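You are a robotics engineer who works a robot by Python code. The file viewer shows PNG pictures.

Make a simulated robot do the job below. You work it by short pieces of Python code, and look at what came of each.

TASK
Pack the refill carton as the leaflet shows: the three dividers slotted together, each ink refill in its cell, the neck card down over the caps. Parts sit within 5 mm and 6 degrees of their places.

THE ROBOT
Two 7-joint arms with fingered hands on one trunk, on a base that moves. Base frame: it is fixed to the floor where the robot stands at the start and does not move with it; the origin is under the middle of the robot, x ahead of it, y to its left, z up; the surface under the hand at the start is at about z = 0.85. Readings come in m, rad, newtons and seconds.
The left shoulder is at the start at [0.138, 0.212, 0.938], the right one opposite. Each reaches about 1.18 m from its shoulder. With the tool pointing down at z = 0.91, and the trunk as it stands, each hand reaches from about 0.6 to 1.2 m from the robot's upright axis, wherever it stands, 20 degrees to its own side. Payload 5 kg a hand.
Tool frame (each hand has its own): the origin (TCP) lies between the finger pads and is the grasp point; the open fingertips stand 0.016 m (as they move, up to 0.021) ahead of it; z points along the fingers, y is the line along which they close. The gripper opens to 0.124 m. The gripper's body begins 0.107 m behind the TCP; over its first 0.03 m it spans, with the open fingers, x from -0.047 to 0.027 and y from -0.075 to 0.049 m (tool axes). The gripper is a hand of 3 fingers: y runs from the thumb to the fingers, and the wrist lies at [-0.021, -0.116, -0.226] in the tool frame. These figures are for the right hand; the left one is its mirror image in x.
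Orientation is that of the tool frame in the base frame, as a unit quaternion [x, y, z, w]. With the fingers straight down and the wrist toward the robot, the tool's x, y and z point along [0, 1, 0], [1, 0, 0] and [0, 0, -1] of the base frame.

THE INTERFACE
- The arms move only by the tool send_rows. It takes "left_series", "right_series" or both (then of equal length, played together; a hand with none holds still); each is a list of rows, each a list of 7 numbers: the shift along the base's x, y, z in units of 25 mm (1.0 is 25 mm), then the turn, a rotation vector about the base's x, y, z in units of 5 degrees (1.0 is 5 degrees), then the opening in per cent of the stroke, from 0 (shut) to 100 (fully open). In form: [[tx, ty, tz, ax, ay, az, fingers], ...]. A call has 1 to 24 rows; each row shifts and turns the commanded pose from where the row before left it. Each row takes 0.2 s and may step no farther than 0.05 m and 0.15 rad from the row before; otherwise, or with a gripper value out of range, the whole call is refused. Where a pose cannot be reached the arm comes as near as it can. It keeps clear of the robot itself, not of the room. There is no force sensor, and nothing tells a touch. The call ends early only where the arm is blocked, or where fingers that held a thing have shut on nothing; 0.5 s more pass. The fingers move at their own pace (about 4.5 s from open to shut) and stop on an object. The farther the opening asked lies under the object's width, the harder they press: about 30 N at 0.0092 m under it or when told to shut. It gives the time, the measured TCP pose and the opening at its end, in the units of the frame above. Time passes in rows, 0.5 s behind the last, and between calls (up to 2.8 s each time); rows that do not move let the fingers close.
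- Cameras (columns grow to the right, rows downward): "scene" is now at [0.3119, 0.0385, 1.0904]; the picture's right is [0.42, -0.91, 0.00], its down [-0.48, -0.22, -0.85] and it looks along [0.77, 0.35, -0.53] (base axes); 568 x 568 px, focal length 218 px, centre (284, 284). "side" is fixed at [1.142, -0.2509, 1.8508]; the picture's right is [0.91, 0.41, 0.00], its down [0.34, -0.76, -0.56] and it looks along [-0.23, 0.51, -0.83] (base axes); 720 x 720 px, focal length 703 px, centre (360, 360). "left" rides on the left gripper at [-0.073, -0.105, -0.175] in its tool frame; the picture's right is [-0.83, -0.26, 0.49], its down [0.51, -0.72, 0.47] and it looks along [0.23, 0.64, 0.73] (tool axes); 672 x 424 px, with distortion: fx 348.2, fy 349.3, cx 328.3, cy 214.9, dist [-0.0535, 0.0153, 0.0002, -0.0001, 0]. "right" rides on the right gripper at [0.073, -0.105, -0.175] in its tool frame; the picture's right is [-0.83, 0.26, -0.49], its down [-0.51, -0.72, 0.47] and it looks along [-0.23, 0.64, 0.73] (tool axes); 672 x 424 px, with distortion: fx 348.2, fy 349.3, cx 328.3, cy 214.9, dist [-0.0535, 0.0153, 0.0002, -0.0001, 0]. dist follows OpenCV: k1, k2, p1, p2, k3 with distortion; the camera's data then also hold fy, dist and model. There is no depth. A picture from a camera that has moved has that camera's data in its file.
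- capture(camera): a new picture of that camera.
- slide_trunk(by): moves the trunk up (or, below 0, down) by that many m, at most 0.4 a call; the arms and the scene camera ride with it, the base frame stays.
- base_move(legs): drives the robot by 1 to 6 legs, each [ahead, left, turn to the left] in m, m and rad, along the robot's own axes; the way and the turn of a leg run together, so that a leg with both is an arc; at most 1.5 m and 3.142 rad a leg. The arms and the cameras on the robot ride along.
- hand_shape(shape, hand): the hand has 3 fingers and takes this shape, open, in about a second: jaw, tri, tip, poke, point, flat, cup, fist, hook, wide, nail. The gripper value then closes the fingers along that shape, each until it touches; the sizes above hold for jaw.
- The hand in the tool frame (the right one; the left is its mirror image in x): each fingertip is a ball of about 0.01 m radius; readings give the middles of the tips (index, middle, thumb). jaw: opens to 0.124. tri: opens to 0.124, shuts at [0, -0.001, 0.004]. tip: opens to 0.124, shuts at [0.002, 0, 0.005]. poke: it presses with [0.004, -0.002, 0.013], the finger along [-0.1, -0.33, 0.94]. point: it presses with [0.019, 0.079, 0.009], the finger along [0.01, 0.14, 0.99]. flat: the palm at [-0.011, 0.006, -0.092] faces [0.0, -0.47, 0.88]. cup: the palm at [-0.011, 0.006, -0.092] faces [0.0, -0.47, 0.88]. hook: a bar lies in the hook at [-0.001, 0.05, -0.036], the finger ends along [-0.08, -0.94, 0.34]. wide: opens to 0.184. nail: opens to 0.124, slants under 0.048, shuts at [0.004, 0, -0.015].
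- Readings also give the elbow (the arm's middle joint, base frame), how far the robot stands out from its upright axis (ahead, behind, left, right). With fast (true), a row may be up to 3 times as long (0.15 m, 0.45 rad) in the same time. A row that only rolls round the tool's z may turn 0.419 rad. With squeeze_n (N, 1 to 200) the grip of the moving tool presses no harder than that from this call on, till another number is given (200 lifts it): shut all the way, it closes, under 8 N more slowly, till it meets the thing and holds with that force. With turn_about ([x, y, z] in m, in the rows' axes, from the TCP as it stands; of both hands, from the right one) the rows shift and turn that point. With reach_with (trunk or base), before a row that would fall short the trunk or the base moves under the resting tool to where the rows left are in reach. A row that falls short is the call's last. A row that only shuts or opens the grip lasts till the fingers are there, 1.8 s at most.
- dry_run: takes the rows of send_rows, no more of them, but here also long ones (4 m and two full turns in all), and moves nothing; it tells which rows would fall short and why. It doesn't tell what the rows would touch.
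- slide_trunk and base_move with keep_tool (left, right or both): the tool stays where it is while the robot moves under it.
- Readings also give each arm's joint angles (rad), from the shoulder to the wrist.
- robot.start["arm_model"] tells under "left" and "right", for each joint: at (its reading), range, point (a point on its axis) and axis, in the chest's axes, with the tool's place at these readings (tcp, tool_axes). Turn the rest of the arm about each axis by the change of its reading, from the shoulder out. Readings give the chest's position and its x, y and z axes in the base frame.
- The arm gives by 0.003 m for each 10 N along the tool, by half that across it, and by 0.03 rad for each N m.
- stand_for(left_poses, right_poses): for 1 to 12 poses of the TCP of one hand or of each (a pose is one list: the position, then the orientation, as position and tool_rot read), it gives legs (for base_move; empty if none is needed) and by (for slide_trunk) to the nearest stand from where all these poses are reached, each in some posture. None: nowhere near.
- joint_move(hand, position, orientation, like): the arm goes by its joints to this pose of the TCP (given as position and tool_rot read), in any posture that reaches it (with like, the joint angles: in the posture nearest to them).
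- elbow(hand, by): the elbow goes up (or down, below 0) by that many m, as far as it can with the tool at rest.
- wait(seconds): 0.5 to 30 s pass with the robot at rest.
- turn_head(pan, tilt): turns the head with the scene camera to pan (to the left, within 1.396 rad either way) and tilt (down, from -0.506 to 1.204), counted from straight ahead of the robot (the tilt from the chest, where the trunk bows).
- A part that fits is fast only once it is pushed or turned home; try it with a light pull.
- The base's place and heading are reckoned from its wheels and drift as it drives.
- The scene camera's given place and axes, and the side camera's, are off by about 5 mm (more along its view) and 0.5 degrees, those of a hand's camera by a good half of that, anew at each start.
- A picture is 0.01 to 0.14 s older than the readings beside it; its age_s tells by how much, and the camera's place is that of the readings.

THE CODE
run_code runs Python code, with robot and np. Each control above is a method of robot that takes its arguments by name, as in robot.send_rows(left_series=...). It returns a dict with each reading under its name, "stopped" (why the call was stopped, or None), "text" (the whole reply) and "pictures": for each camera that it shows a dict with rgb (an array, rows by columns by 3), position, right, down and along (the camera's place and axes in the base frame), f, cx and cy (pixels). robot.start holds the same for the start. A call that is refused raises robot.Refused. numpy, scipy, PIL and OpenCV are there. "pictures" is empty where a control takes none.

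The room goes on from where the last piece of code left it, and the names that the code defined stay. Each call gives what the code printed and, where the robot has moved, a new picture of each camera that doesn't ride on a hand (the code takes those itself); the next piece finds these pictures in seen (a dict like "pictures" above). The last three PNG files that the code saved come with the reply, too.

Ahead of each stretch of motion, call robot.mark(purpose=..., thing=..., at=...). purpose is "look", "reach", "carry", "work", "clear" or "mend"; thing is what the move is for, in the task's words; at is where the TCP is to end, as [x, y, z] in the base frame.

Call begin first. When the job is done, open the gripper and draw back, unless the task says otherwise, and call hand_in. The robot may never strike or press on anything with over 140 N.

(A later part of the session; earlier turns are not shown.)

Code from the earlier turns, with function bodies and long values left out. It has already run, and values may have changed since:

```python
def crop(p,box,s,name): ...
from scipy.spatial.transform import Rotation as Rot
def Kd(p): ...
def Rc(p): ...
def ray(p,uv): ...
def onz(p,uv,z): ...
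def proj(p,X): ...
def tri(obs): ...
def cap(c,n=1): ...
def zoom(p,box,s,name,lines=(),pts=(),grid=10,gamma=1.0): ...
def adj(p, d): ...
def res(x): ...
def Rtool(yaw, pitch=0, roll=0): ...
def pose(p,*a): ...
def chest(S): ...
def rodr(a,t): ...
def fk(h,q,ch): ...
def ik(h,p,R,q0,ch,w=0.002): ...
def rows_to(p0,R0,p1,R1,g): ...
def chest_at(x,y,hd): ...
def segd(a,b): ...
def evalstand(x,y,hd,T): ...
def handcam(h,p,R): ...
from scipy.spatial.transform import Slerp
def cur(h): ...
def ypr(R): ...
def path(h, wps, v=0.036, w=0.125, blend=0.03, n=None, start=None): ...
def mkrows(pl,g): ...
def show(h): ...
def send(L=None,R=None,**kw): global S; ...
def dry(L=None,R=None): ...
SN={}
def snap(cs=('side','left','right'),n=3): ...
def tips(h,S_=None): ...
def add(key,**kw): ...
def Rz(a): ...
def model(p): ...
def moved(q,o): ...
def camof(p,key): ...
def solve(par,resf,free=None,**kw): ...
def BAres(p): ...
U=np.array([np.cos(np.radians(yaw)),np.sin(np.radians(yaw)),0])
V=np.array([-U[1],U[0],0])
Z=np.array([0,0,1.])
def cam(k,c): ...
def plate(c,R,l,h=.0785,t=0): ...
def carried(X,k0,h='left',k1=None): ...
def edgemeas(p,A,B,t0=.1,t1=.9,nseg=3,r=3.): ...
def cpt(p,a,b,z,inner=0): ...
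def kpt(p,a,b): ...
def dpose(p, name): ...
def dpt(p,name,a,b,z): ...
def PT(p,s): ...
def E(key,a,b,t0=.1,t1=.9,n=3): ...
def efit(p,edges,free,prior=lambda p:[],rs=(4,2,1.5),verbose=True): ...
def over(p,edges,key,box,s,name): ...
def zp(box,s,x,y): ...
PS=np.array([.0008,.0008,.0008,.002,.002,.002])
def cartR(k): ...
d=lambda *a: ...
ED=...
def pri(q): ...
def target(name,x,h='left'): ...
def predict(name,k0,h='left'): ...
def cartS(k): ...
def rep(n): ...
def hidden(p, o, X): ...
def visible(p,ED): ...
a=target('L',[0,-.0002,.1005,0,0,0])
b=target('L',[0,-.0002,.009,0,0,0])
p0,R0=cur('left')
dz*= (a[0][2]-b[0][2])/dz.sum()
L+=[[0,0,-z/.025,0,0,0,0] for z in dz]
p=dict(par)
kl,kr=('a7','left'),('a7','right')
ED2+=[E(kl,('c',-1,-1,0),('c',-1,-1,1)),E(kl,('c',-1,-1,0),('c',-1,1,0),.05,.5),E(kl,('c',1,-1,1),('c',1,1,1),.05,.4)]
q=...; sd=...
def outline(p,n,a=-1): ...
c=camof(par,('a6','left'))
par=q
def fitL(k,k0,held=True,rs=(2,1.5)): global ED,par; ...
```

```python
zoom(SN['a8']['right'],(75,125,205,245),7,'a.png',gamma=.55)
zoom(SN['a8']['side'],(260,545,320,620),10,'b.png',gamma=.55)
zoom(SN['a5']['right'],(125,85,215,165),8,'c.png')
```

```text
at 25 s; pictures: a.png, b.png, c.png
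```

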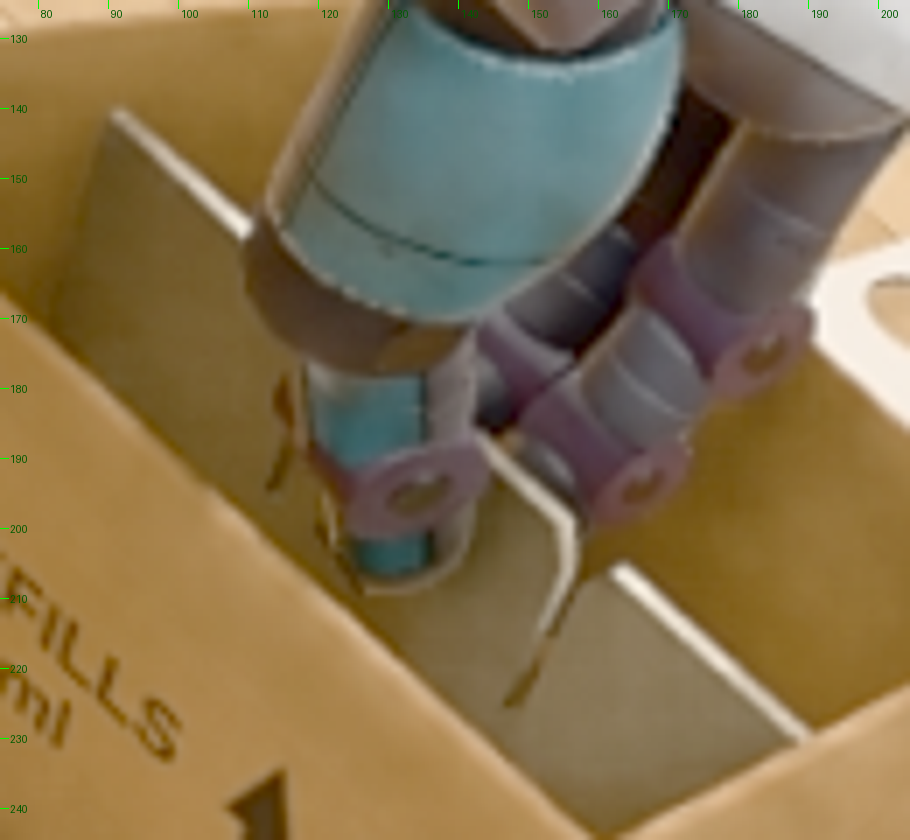

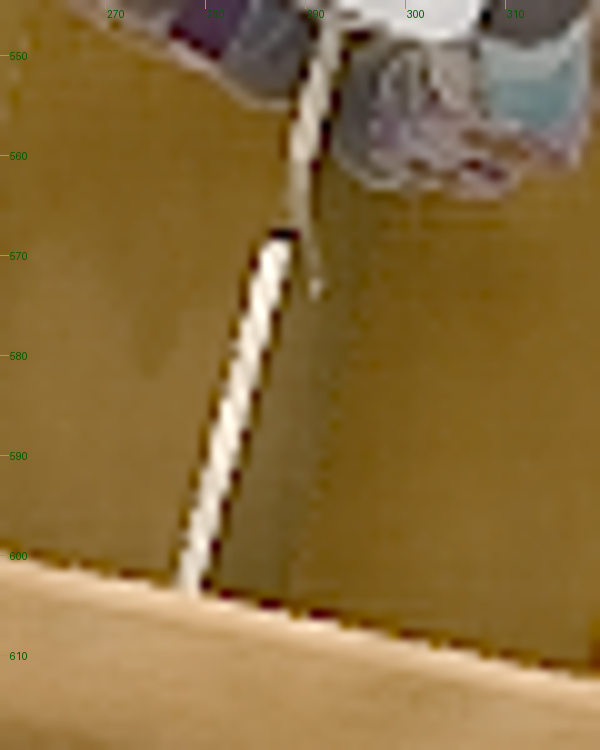

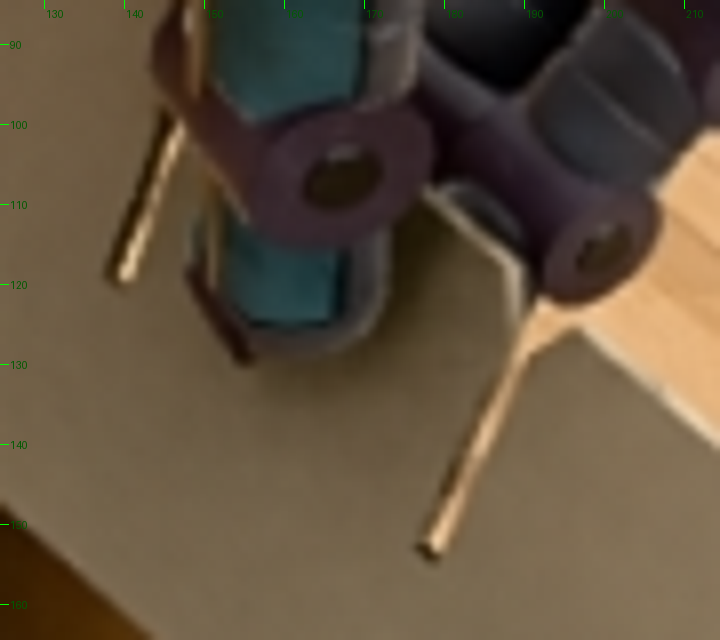

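```python
p5=dict(par);p5['L']=np.r_[-0.0004,0.0009,0.1121,np.radians([-0.7384,0.9571,-0.1385])]
def onplate(p,n,key,uv,a=-1):
    o,R=dpose(p,n);c,v=ray(camof(p,key),uv);c=R.T@(c-o);v=R.T@v;return c+v*(a*p['dd'][0]/2-c[0])/v[0]
for uv in [(138.75,119.9),(177.5,154),(196.75,125.6),(187.4,117.75),(190.3,128.5),(176.2,152.5),(178.8,154.6)]: print(onplate(p5,'L',('a5','right'),uv))
def dm(n,a,v,z): return ('d',n,a,v/(par['dd'][1 if n=='L' else 2]/2),z/par['dd'][3])
def ptres(q,PO,s=.4): return np.concatenate([(proj(camof(q,k),PT(q,a))[0]-uv)/s for k,a,uv in PO])
kl,kr,ks=[('a8',c) for c in ('left','right','side')]
ch=onplate(p5,'L',('a5','right'),(196.75,125.6))[1];sb=onplate(p5,'L',('a5','right'),(177.5,154))
PO=[(kr,d(0,1,1),(90.9,140.1)),(kr,dm('L',0,ch,.0797),(162.5,205.4)),(kr,dm('L',-1,sb[1],sb[2]),(147.2,225.8)),
(ks,dm('L',0,ch,.0797),(287.4,568.5)),(ks,dm('L',0,sb[1],sb[2]),(291.1,573.4)),
(kl,d(0,1,1),(211.2,341.8)),(kl,dm('L',0,ch,.0797),(360.6,249.8)),(kl,dm('L',0,sb[1],sb[2]),(381.5,281.5)),(kl,d(-1,1,0),(282.9,365.8))]
p=dict(par);p['L']=np.array([-.002,0,.004,0,0,0]);p[kl]=np.zeros(6)
par,sd=efit(p,ED,['L',kl,kr],lambda q:np.r_[q[kl]/PS,q[kr]/PS,ptres(q,PO)],rs=(2.5,2,1.5),verbose=False)
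rep('L');print(sd['L'][:3]*1000,np.degrees(sd['L'][3:]),par[kl],ptres(par,PO,1).round(1))
```

```text
[-0.0016  0.0283  0.0401]
[-0.0016 -0.0284  0.0397]
[-0.0016 -0.0348  0.0799]
[-0.0016 -0.0222  0.0798]
[-0.0016 -0.0298  0.0727]
[-0.0016 -0.0264  0.04  ]
[-0.0016 -0.03    0.0402]
L mm [-0.1 -0.4  4.7] deg [-0.32  0.28  0.03]
[0.1525 0.1816 0.2074] [0.1302 0.1225 0.099 ] [ 0.0006 -0.0008 -0.0008  0.0009  0.     -0.0037] [-0.1  0.1  0.3 -0.3 -0.2  0.5 -0.1 -0.  -0.3 -0.2 -0.4 -0.3  1.   0.9 -1.3 -0.5  1.4  0.7]
at 25 s; pictures: none, as the robot has not moved
```

```python
send([[0,0,-.0013/.025,0,0,0,0],[0]*6+[0]])
robot.mark(purpose='clear',thing='long divider',at=[0.93,0.0,1.0])
send([[0]*6+[11]])
SN['a9']=snap(n=4)
zoom(SN['a9']['left'],(200,190,500,380),3.5,'a.png',grid=20,gamma=.5)
zoom(SN['a9']['side'],(260,545,320,620),10,'b.png',gamma=.55)
zoom(SN['a9']['right'],(75,125,205,245),7,'c.png',gamma=.55)
```

```text
left p [ 0.9301 -0.0011  0.9216] ypr [11.44 -1.84  0.47] open 0.0012 tips [[-0.0076, 0.0084, 0.004], [0.0158, 0.0076, 0.0043], [0.0001, -0.0101, 0.0029]] elbow [0.6314, 0.3915, 1.0634] q [1.525, 0.449, -1.216, 1.803, 0.496, -1.655, 1.321] t 25.9 stopped None
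left p [ 0.9318 -0.0006  0.9181] ypr [11.44 -1.77  0.56] open 0.0153 tips [[-0.0073, 0.016, 0.0054], [0.0162, 0.0168, 0.0053], [0.0, -0.0168, 0.0032]] elbow [0.6291, 0.3953, 1.063] q [1.522, 0.449, -1.218, 1.803, 0.494, -1.653, 1.321] t 27.2 stopped None
at 27 s; pictures: scene, side, a.png, b.png, c.png
```

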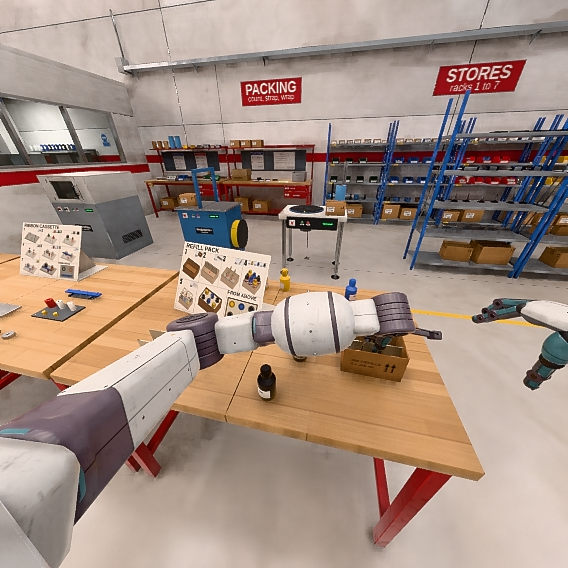

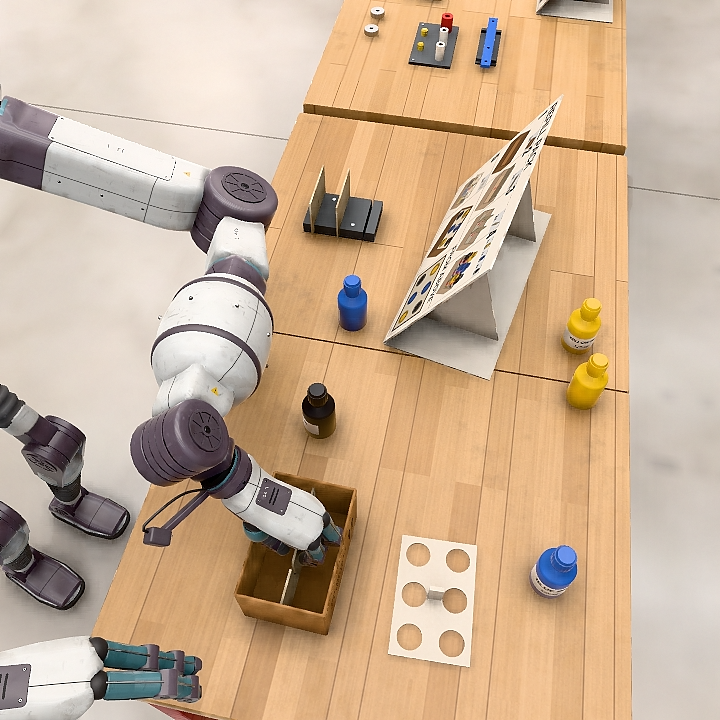

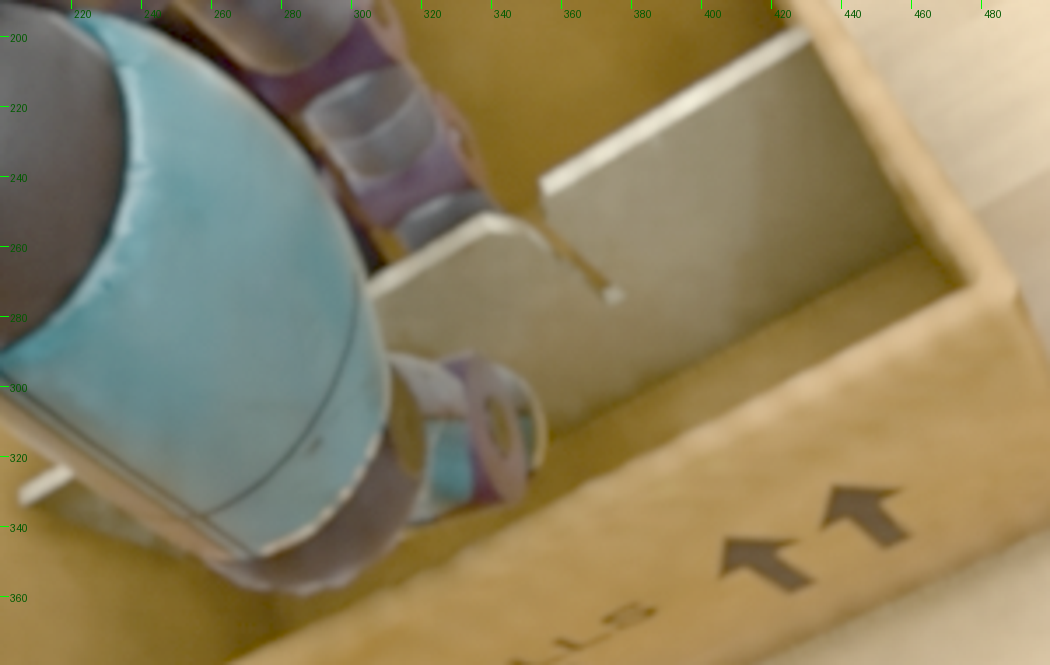

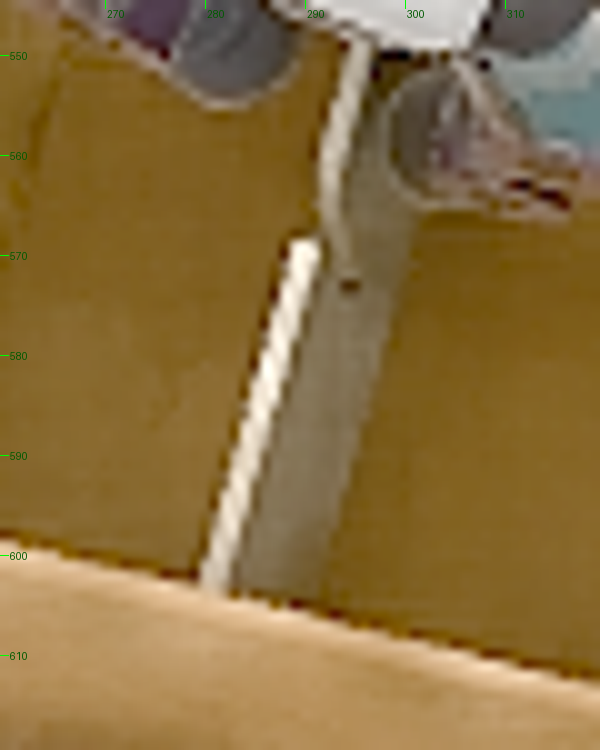

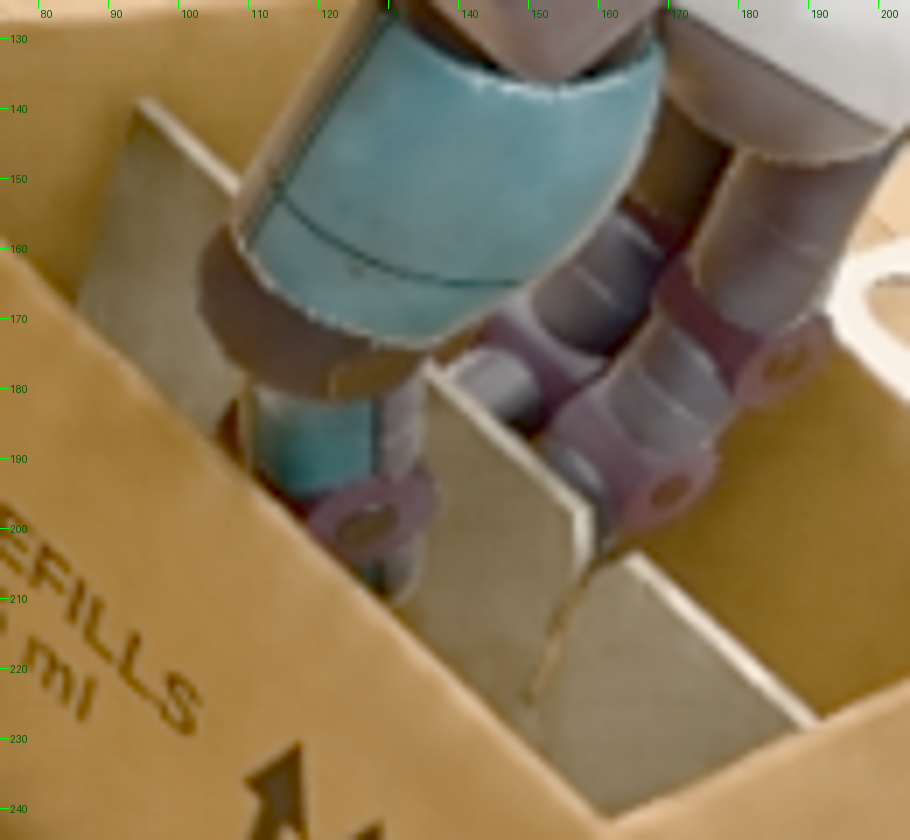

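```python
L=[list(np.r_[(-.001*U+.002*Z)/.025,0,0,0,11]),list(np.r_[(-.0003*U+.005*Z)/.025,0,0,0,11])]+[[0,0,z/.025,0,0,0,11] for z in (.008,.012,.018,.02,.014,.006)]
send(L);SN['b0']=snap(n=4)
zoom(SN['b0']['left'],(190,120,600,424),2.5,'a.png',grid=20,gamma=.6)
zoom(SN['b0']['side'],(220,460,370,650),5,'b.png',gamma=.7)
zoom(SN['b0']['right'],(10,100,290,320),4,'c.png',gamma=.7,grid=20)
```

```text
left p [0.9317 0.0002 1.0038] ypr [11.44 -1.6   0.57] open 0.0153 tips [[-0.0073, 0.016, 0.0054], [0.0159, 0.0164, 0.0051], [0.0, -0.0168, 0.0032]] elbow [0.6493, 0.386, 1.1065] q [1.62, 0.442, -1.161, 1.838, 0.592, -1.756, 1.295] t 29.3 stopped None
at 29 s; pictures: scene, side, a.png, b.png, c.png
```

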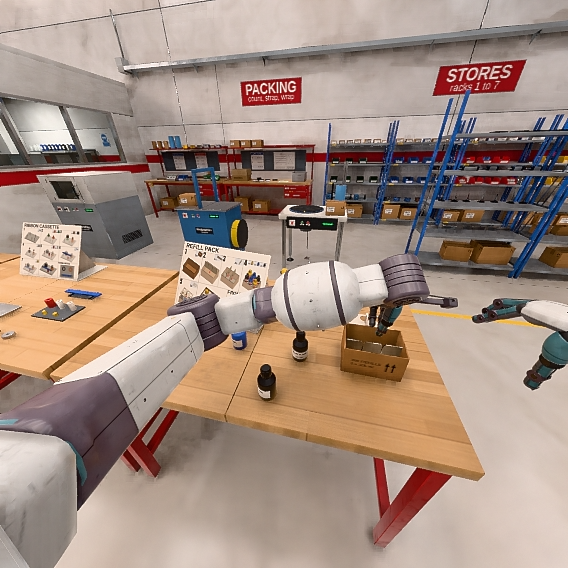

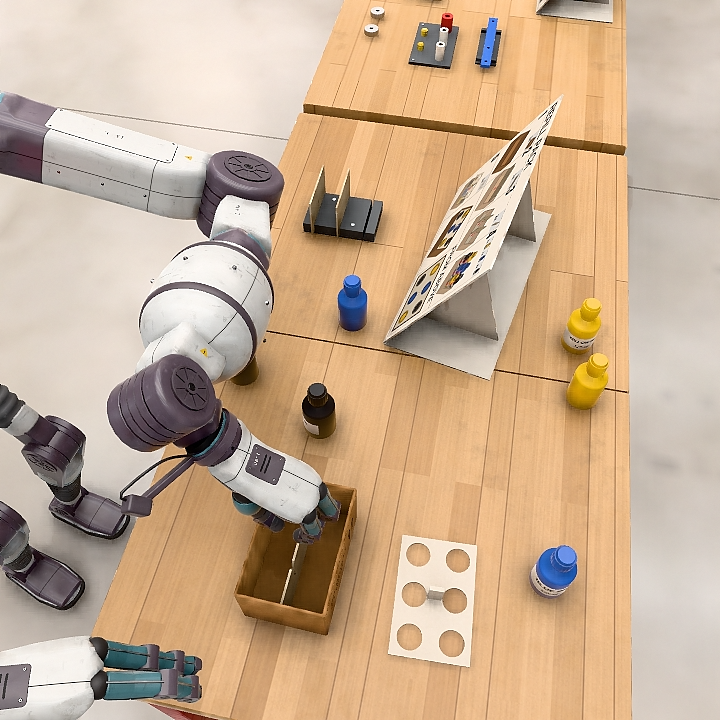

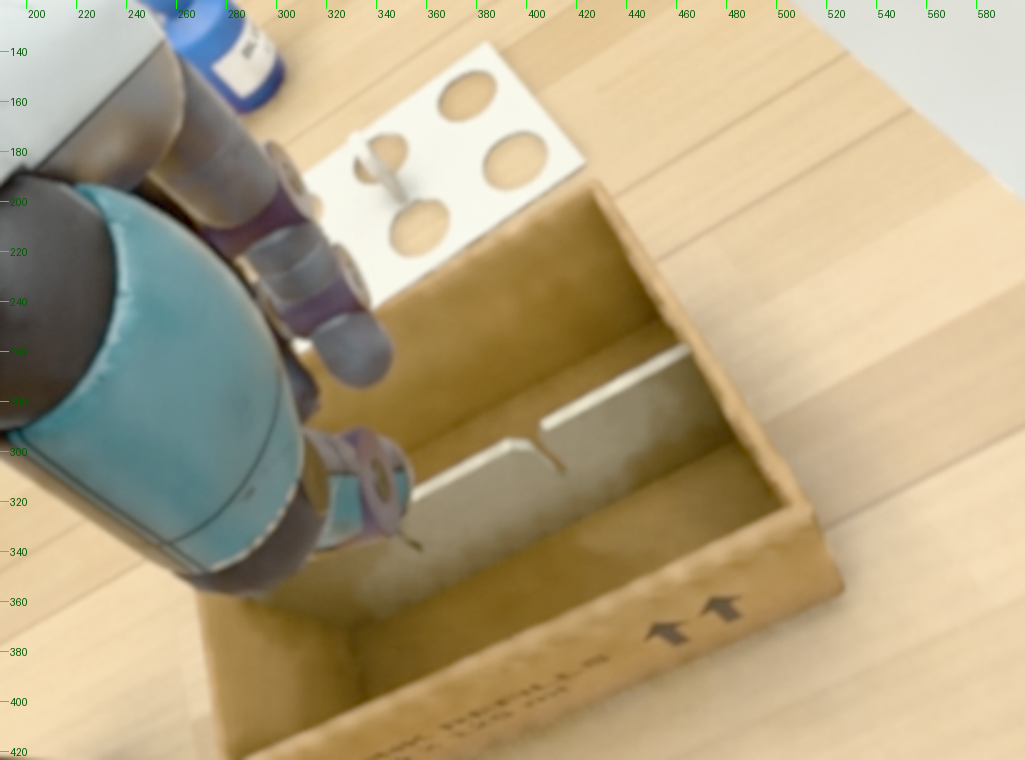

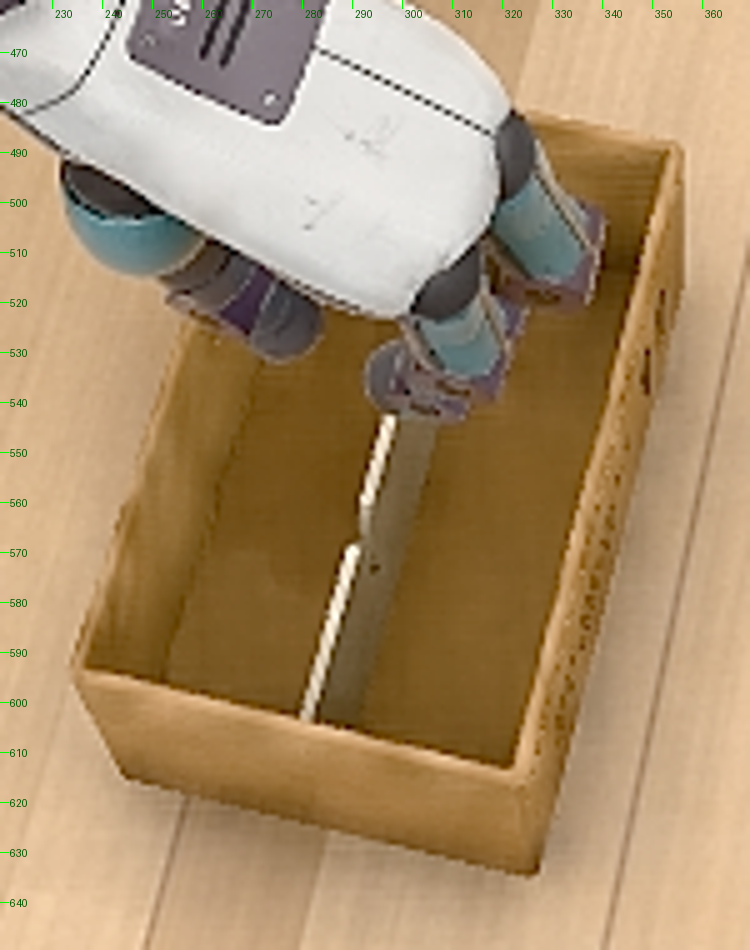

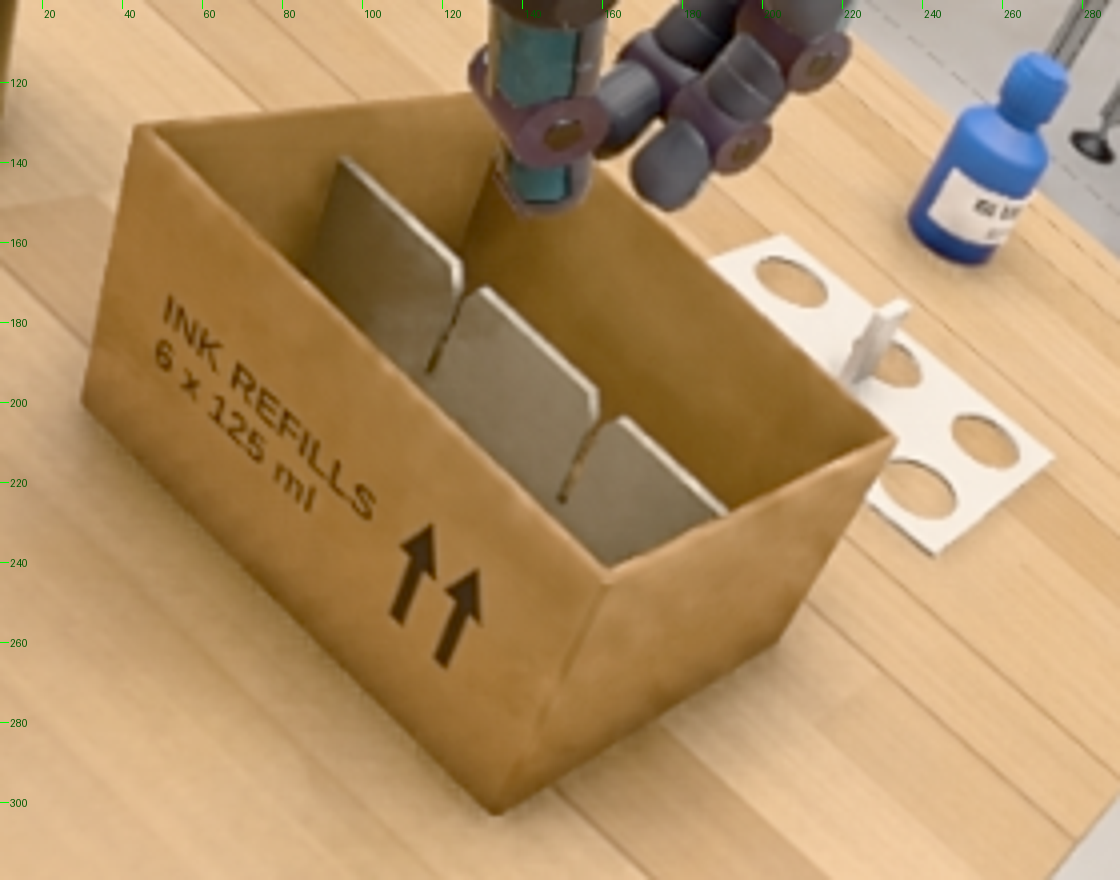

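```python
kl,kr,ks=[('b0',c) for c in ('left','right','side')]
H=par['dd'][3]
PO=[(kr,('c',-1,1,1),(43.25,130.75)),(kr,('c',1,-1,1),(234.25,208.5)),(kr,('c',-1,-1,1),(161.75,246)),(kr,('c',-1,1,0),(29.75,200)),(kr,('c',-1,-1,0),(133.75,304)),(kr,('c',1,-1,0),(204,260)),
(kr,d(0,1,1),(95,138.75)),(kr,dm('L',0,.0347,H),(123.75,165.25)),(kr,dm('L',0,.0221,H),(130.5,171.5)),(kr,dm('L',0,-.0221,H),(157.75,197.25)),(kr,dm('L',0,-.0347,H),(165,204)),(kr,dm('L',-1,.0284,.04),(116.75,193.5)),(kr,dm('L',-1,-.0284,.04),(149.5,225.75)),
(ks,dm('L',0,-.0347,H),(290.1,568.3)),(ks,dm('L',0,-.0284,.04),(294.3,573.2)),(ks,('c',1,1,1),(356.7,488.7)),(ks,('c',-1,-1,1),(233.7,593.1)),(ks,('c',-1,-1,0),(244.5,614.7)),(ks,('c',1,-1,0),(327.1,635.1)),
(kl,dm('L',0,-.0347,H),(405.9,289.5)),(kl,('c',1,-1,1),(427.9,189.9)),(kl,('c',-1,-1,1),(514.3,321.9)),(kl,('c',-1,-1,0),(527.5,355.1)),(kl,('k',-1,-1),(424.3,183.9)),(kl,('k',1,-1),(383.9,135.9))]
cart0=par['cart'].copy()
p=dict(par);p[kl]=np.zeros(6);p[kr]=par[('a8','right')].copy()
pr=lambda q:np.r_[q[kl]/PS,q[kr]/PS,ptres(q,PO),(q['cart'][3:]-cart0[3:])/.00005]
p,sd,s=solve(p,pr,['L','cart',kl,kr]);print(s.cost)
ED=cartR(kr)+cartS(ks)+[E(ks,d(-1,1,1),d(-1,-1,1),.73,.93,2),E(ks,d(1,1,1),d(1,-1,1),.73,.93,2),E(ks,d(1,1,0),d(1,-1,0),.45,.88),E(kl,d(-1,1,0),d(-1,-1,0)),E(kl,d(-1,1,1),d(-1,-1,1),.73,.95,2),E(kl,d(-1,1,1),d(-1,-1,1),.5,.62,1),E(kl,('c',-1,1,1),('c',1,1,1),.1,.35,2),E(kl,('c',-1,-1,1),('c',1,-1,1)),E(kl,('c',-1,1,1,1),('c',-1,-1,1,1),.3,.9)]
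par,sd=efit(p,ED,['L','cart',kl,kr],pr,rs=(1.5,),verbose=False);rep('L');print(par['cart'],np.degrees(par['cart'][2]),par[kl],par[kr])
X=model(par);tM=(X['MtL']+X['MtR'])/2;tN=(X['NtL']+X['NtR'])/2;print(tM,tN)
gM=tM+.001*U-.0055*Z
robot.mark(purpose='reach',thing='first short divider',at=gM.tolist())
L=mkrows(path('left',[((.915,.06,1.03),None),(gM+[.01,-.04,.095],Rtool(12,-.7)),(gM+.03*Z,None)],v=.042),11)
if dry(L):
    send(L);SN['b1']=snap(('side','left'))
    zoom(cam('b1','left'),(250,170,560,424),3,'a.png',lines=[plate(t,Rz(.2287),.108,.0797) for t in (tM,tN)],pts=list(tips('left')),grid=20)
    zoom(cam('b1','side'),(295,135,420,260),6,'b.png',pts=list(tips('left')))
```

```text
33.06936222170245
L mm [-1.1 -0.3  4.3] deg [0.07 0.07 0.12]
[0.9379 0.0018 0.2038 0.1175 0.1744 0.099 ] 11.675470497220214 [ 0.0009  0.0002 -0.0006 -0.0028  0.0025  0.0004] [ 0.0001 -0.0005 -0.0002  0.0017  0.0009  0.0015]
[0.698  0.641  0.9355] [0.6492 0.6296 0.9355]
20 rows: every row is in reach
left p [0.6981 0.6398 0.9595] ypr [11.77 -0.59  0.18] open 0.0152 tips [[-0.0073, 0.016, 0.0054], [0.0159, 0.0164, 0.0051], [0.0, -0.0168, 0.0032]] elbow [0.1674, 0.6783, 1.3449] q [1.239, 1.855, -1.148, 2.016, 1.189, -0.618, 0.672] t 33.7 stopped None
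at 34 s; pictures: scene, side, a.png, b.png
```

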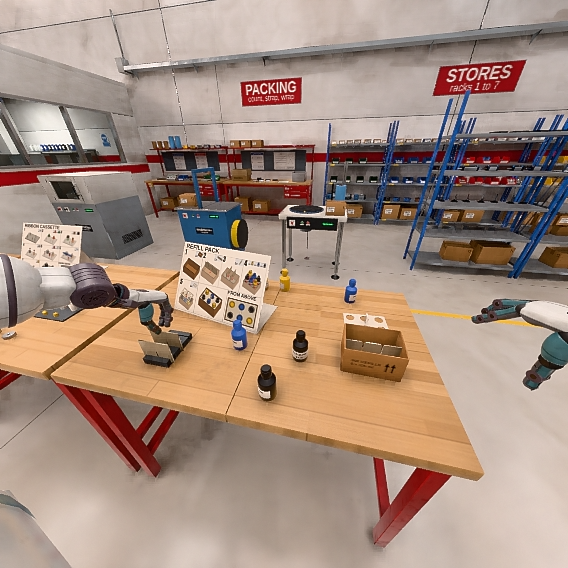

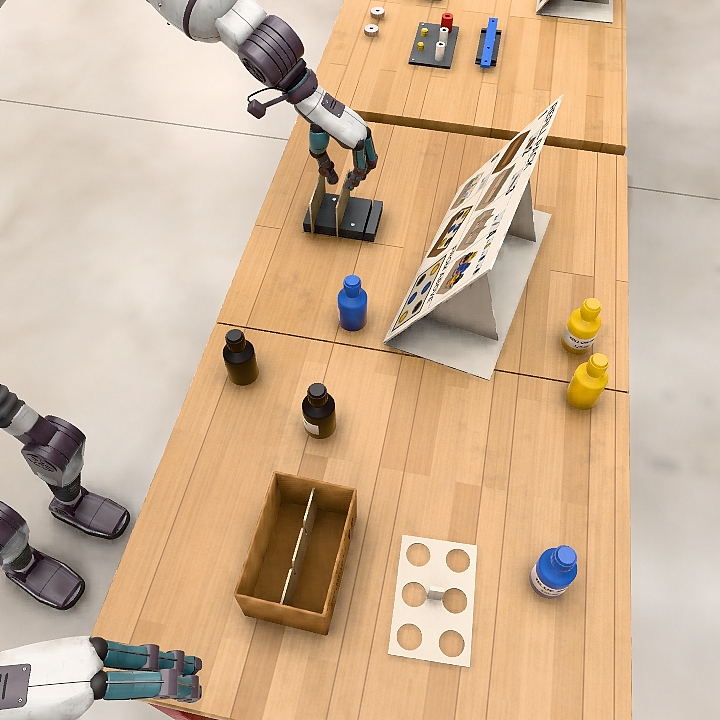

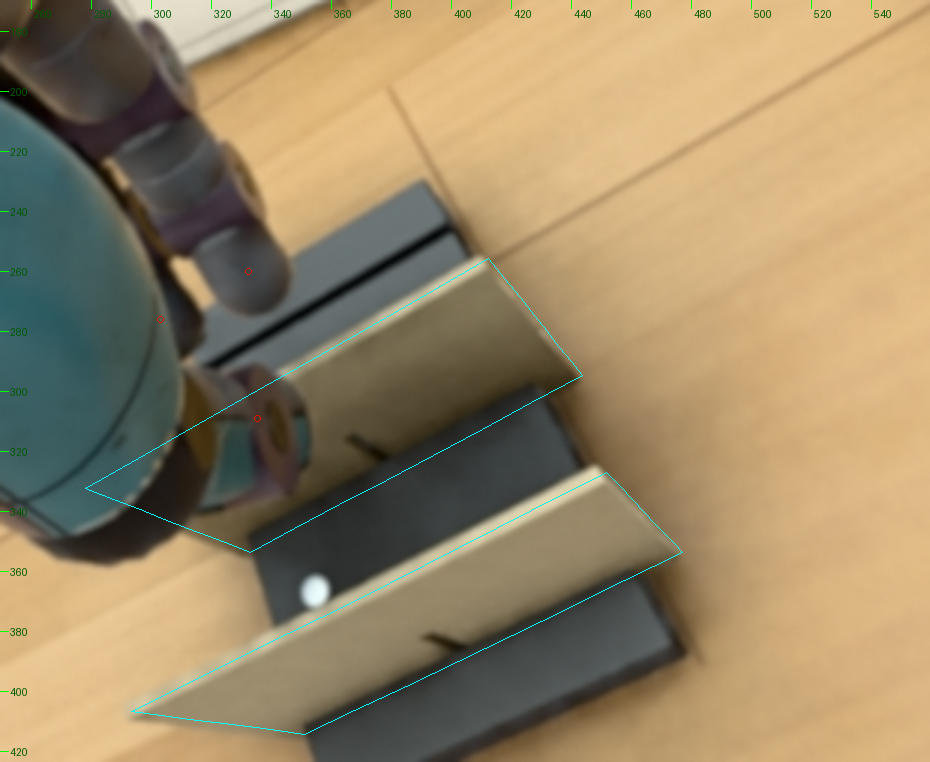

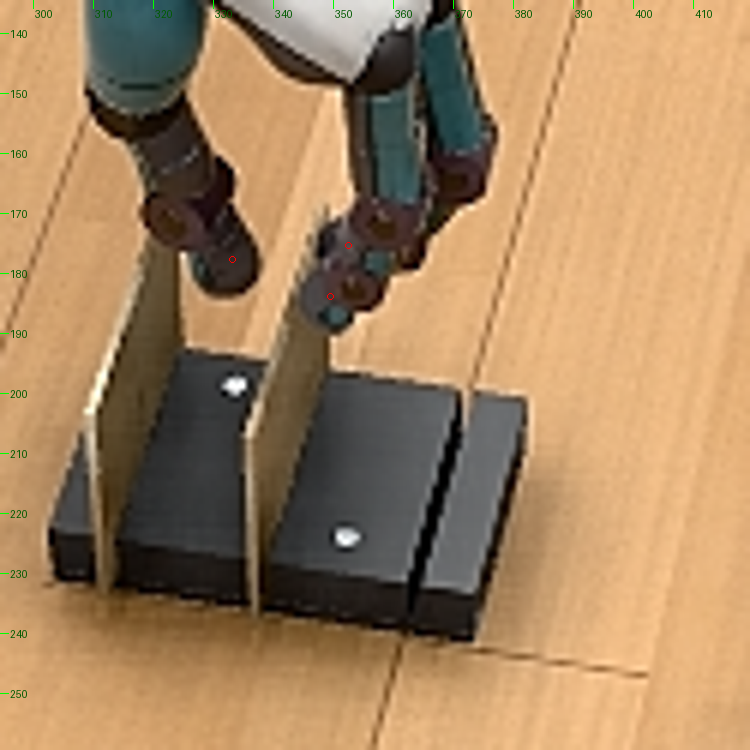

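```python
gM=tM+.002*U-.0055*Z+.0005*V
send(mkrows(path('left',[(gM,Rtool(12,-.7))],v=.01),11)+[[0]*6+[0],[0]*6+[0]],squeeze_n=15)
SN['b2']=snap(('left',),1)
robot.mark(purpose='carry',thing='first short divider',at=[0.944,-0.027,0.95])
send([[0,0,z/.025,0,0,0,0] for z in (.004,.008,.012,.018,.026,.026,.02,.01)])
SN['b3']=snap(('side','left'))
PM=plate(tM,Rz(.2287),.108,.0797)
zoom(cam('b3','left'),(210,170,520,424),3,'a.png',lines=[carried(PM,'b2')],grid=20)
zoom(cam('b3','side'),(295,95,420,220),6,'b.png',lines=[carried(PM,'b2')])
```

```text
left p [0.6992 0.6419 0.9311] ypr [12.18 -0.77  0.33] open 0.0009 tips [[-0.0074, 0.0078, 0.0044], [0.015, 0.0064, 0.0053], [0.0, -0.0109, 0.0027]] elbow [0.1778, 0.6851, 1.3371] q [1.222, 1.826, -1.183, 2.0, 1.112, -0.586, 0.735] t 36.3 stopped None
left p [0.7007 0.6422 1.0555] ypr [12.18 -0.84  0.24] open 0.0012 tips [[-0.0074, 0.0078, 0.0044], [0.0161, 0.0071, 0.0049], [0.0, -0.0109, 0.0027]] elbow [0.146, 0.6727, 1.3633] q [1.288, 1.908, -0.998, 2.025, 1.388, -0.773, 0.541] t 38.3 stopped None
at 38 s; pictures: scene, side, a.png, b.png
```

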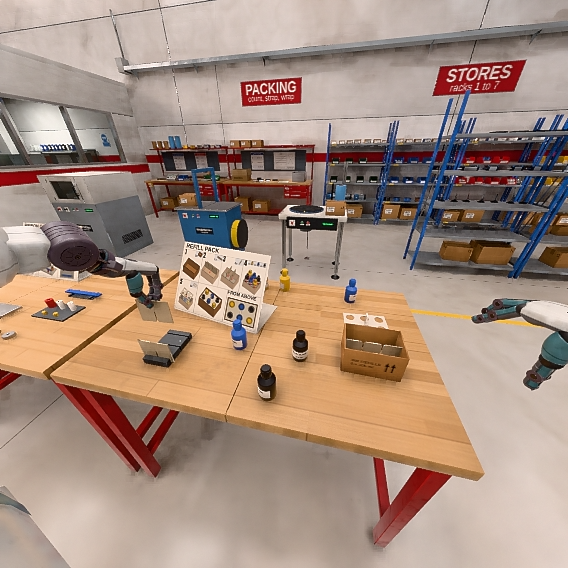

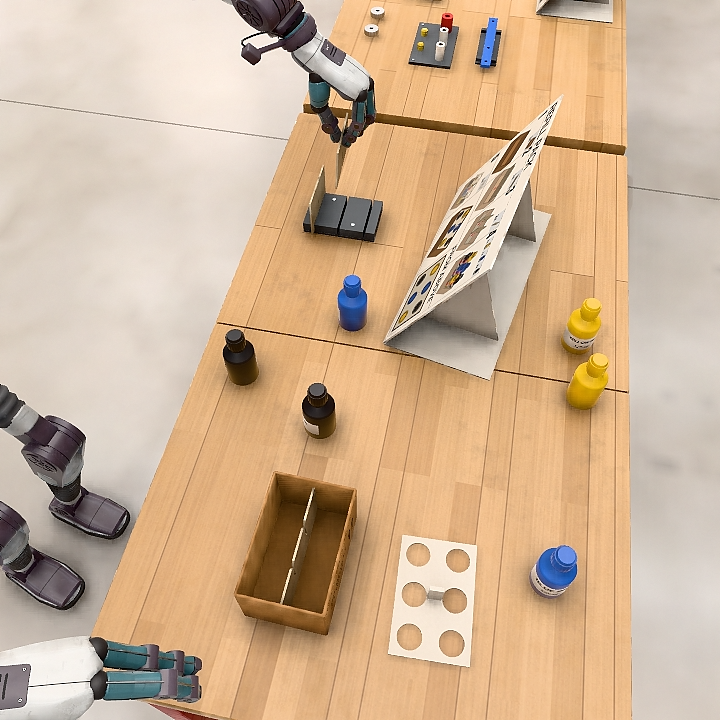

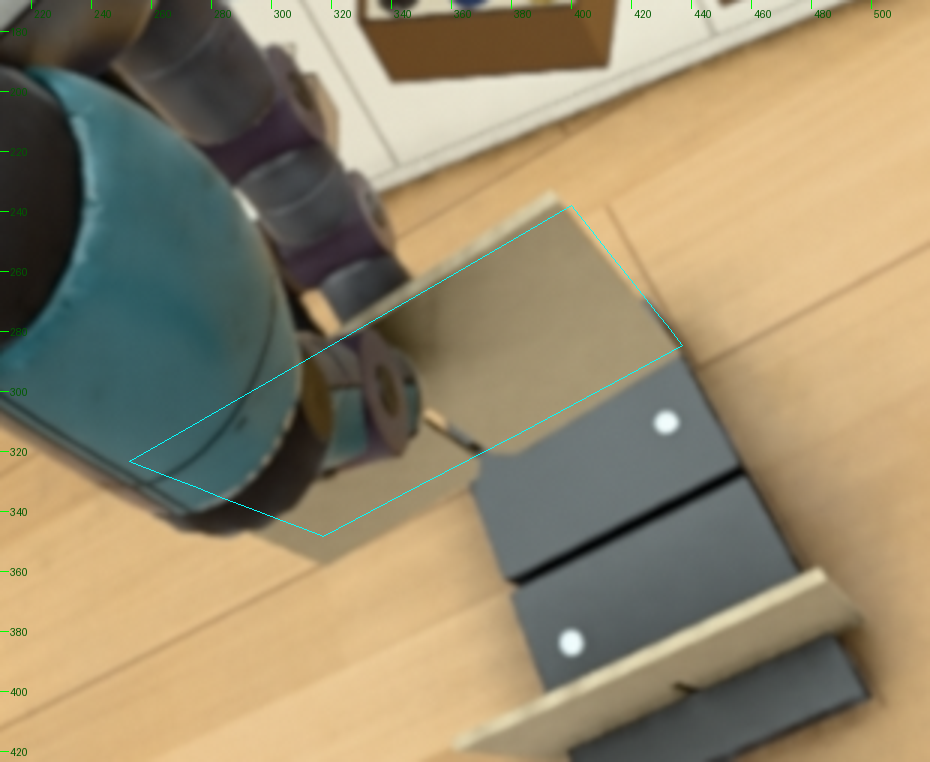

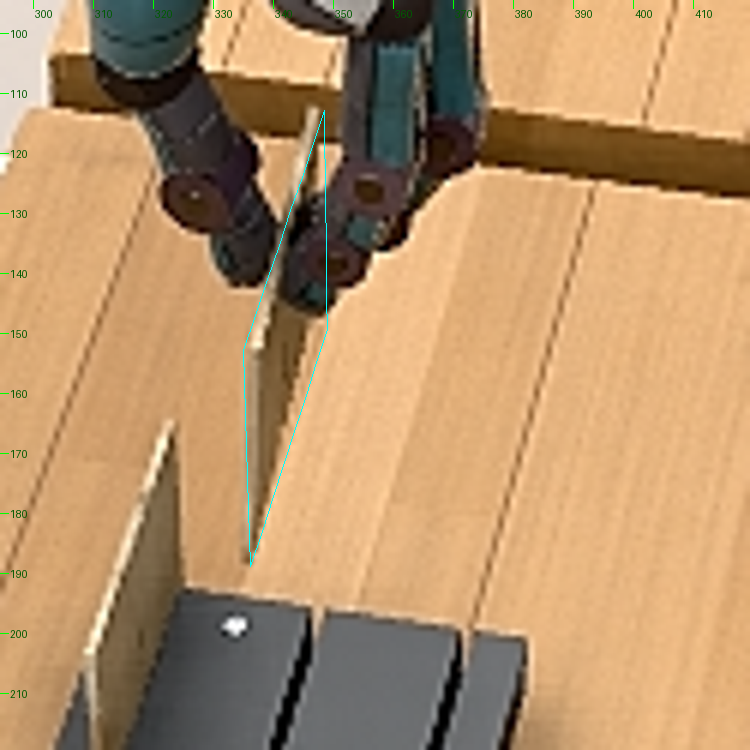

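```python
def topar(o,R,name):
    c=par['cart'];B=Rz(c[2]);return np.r_[B.T@(o-[c[0],c[1],par['zt'][0]]),Rot.from_matrix(B.T@R@(np.eye(3) if name=='L' else Rz(np.pi/2))).as_rotvec()]
kl,ks=('b3','left'),('b3','side');m=lambda *a:('d','M')+a
par['M']=topar(carried(tM-.0797*Z,'b2'),Rz(.2287),'M');par[kl]=np.zeros(6);M0=par['M'].copy()
PO=[(kl,m(0,-1,1),zp((210,170),3,557,197)),(kl,m(-1,-1,0),zp((210,170),3,684,354)),(kl,m(-1,1,0),zp((210,170),3,326,566)),(ks,m(0,-1,1),zp((295,95),6,256,349)),(ks,m(0,1,1),zp((295,95),6,313,107)),(ks,m(0,-1,0),zp((295,95),6,250,563))]
par,sd,s=solve(par,lambda q:np.r_[ptres(q,PO),q[kl]/PS,(q['M']-M0)/[.003,.003,.002,.05,.05,.05]],['M',kl]);print(s.cost,par[kl])
o,R=dpose(par,'M');print(Rot.from_matrix(R).as_euler('ZYX',degrees=True))
Lu,Lv=par['L'][:2]
tp,tR=target('M',[Lu/2,Lv-.0284,.112,0,0,0]);print(tp,ypr(tR))
p0,R0=cur('left');sl=Slerp([0,1],Rot.concatenate([R0,tR]))
L=mkrows(path('left',[((.76,.5,1.08),sl(.2)),(tp+[-.008,.03,.03],tR),(tp,None)],v=.04),0)
if dry(L):
    send(L);SN['b4']=snap();par['M']=predict('M','b3');rep('M')
    zoom(cam('b4','left'),(210,150,560,424),3,'a.png',pts=outline(par,'M'),grid=20,gamma=.7)
    zoom(cam('b4','side'),(220,460,370,650),5,'b.png',pts=outline(par,'M',1),gamma=.7)
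    zoom(cam('b4','right'),(10,50,290,320),4,'c.png',pts=outline(par,'M',1),grid=20)
```

```text
3.7809327990958366 [ 0.0004 -0.0001  0.0004  0.0002  0.     -0.0005]
[16.1536  2.353  -0.2632]
[ 0.9431 -0.028   1.0365] [-82.321   -3.1692   0.6627]
21 rows: every row is in reach
left p [ 0.942  -0.0288  1.0355] ypr [-82.22  -3.15   0.71] open 0.0005 tips [[-0.0074, 0.0078, 0.0044], [0.0161, 0.0071, 0.0049], [0.0, -0.0109, 0.0027]] elbow [0.6507, 0.401, 1.1175] q [1.634, 0.464, -1.0, 1.51, 1.539, -1.312, -0.546] t 42.9 stopped None
M mm [ -1.7 -29.2 111. ] deg [ 0.02 -0.04  0.11]
at 43 s; pictures: scene, side, a.png, b.png, c.png
```

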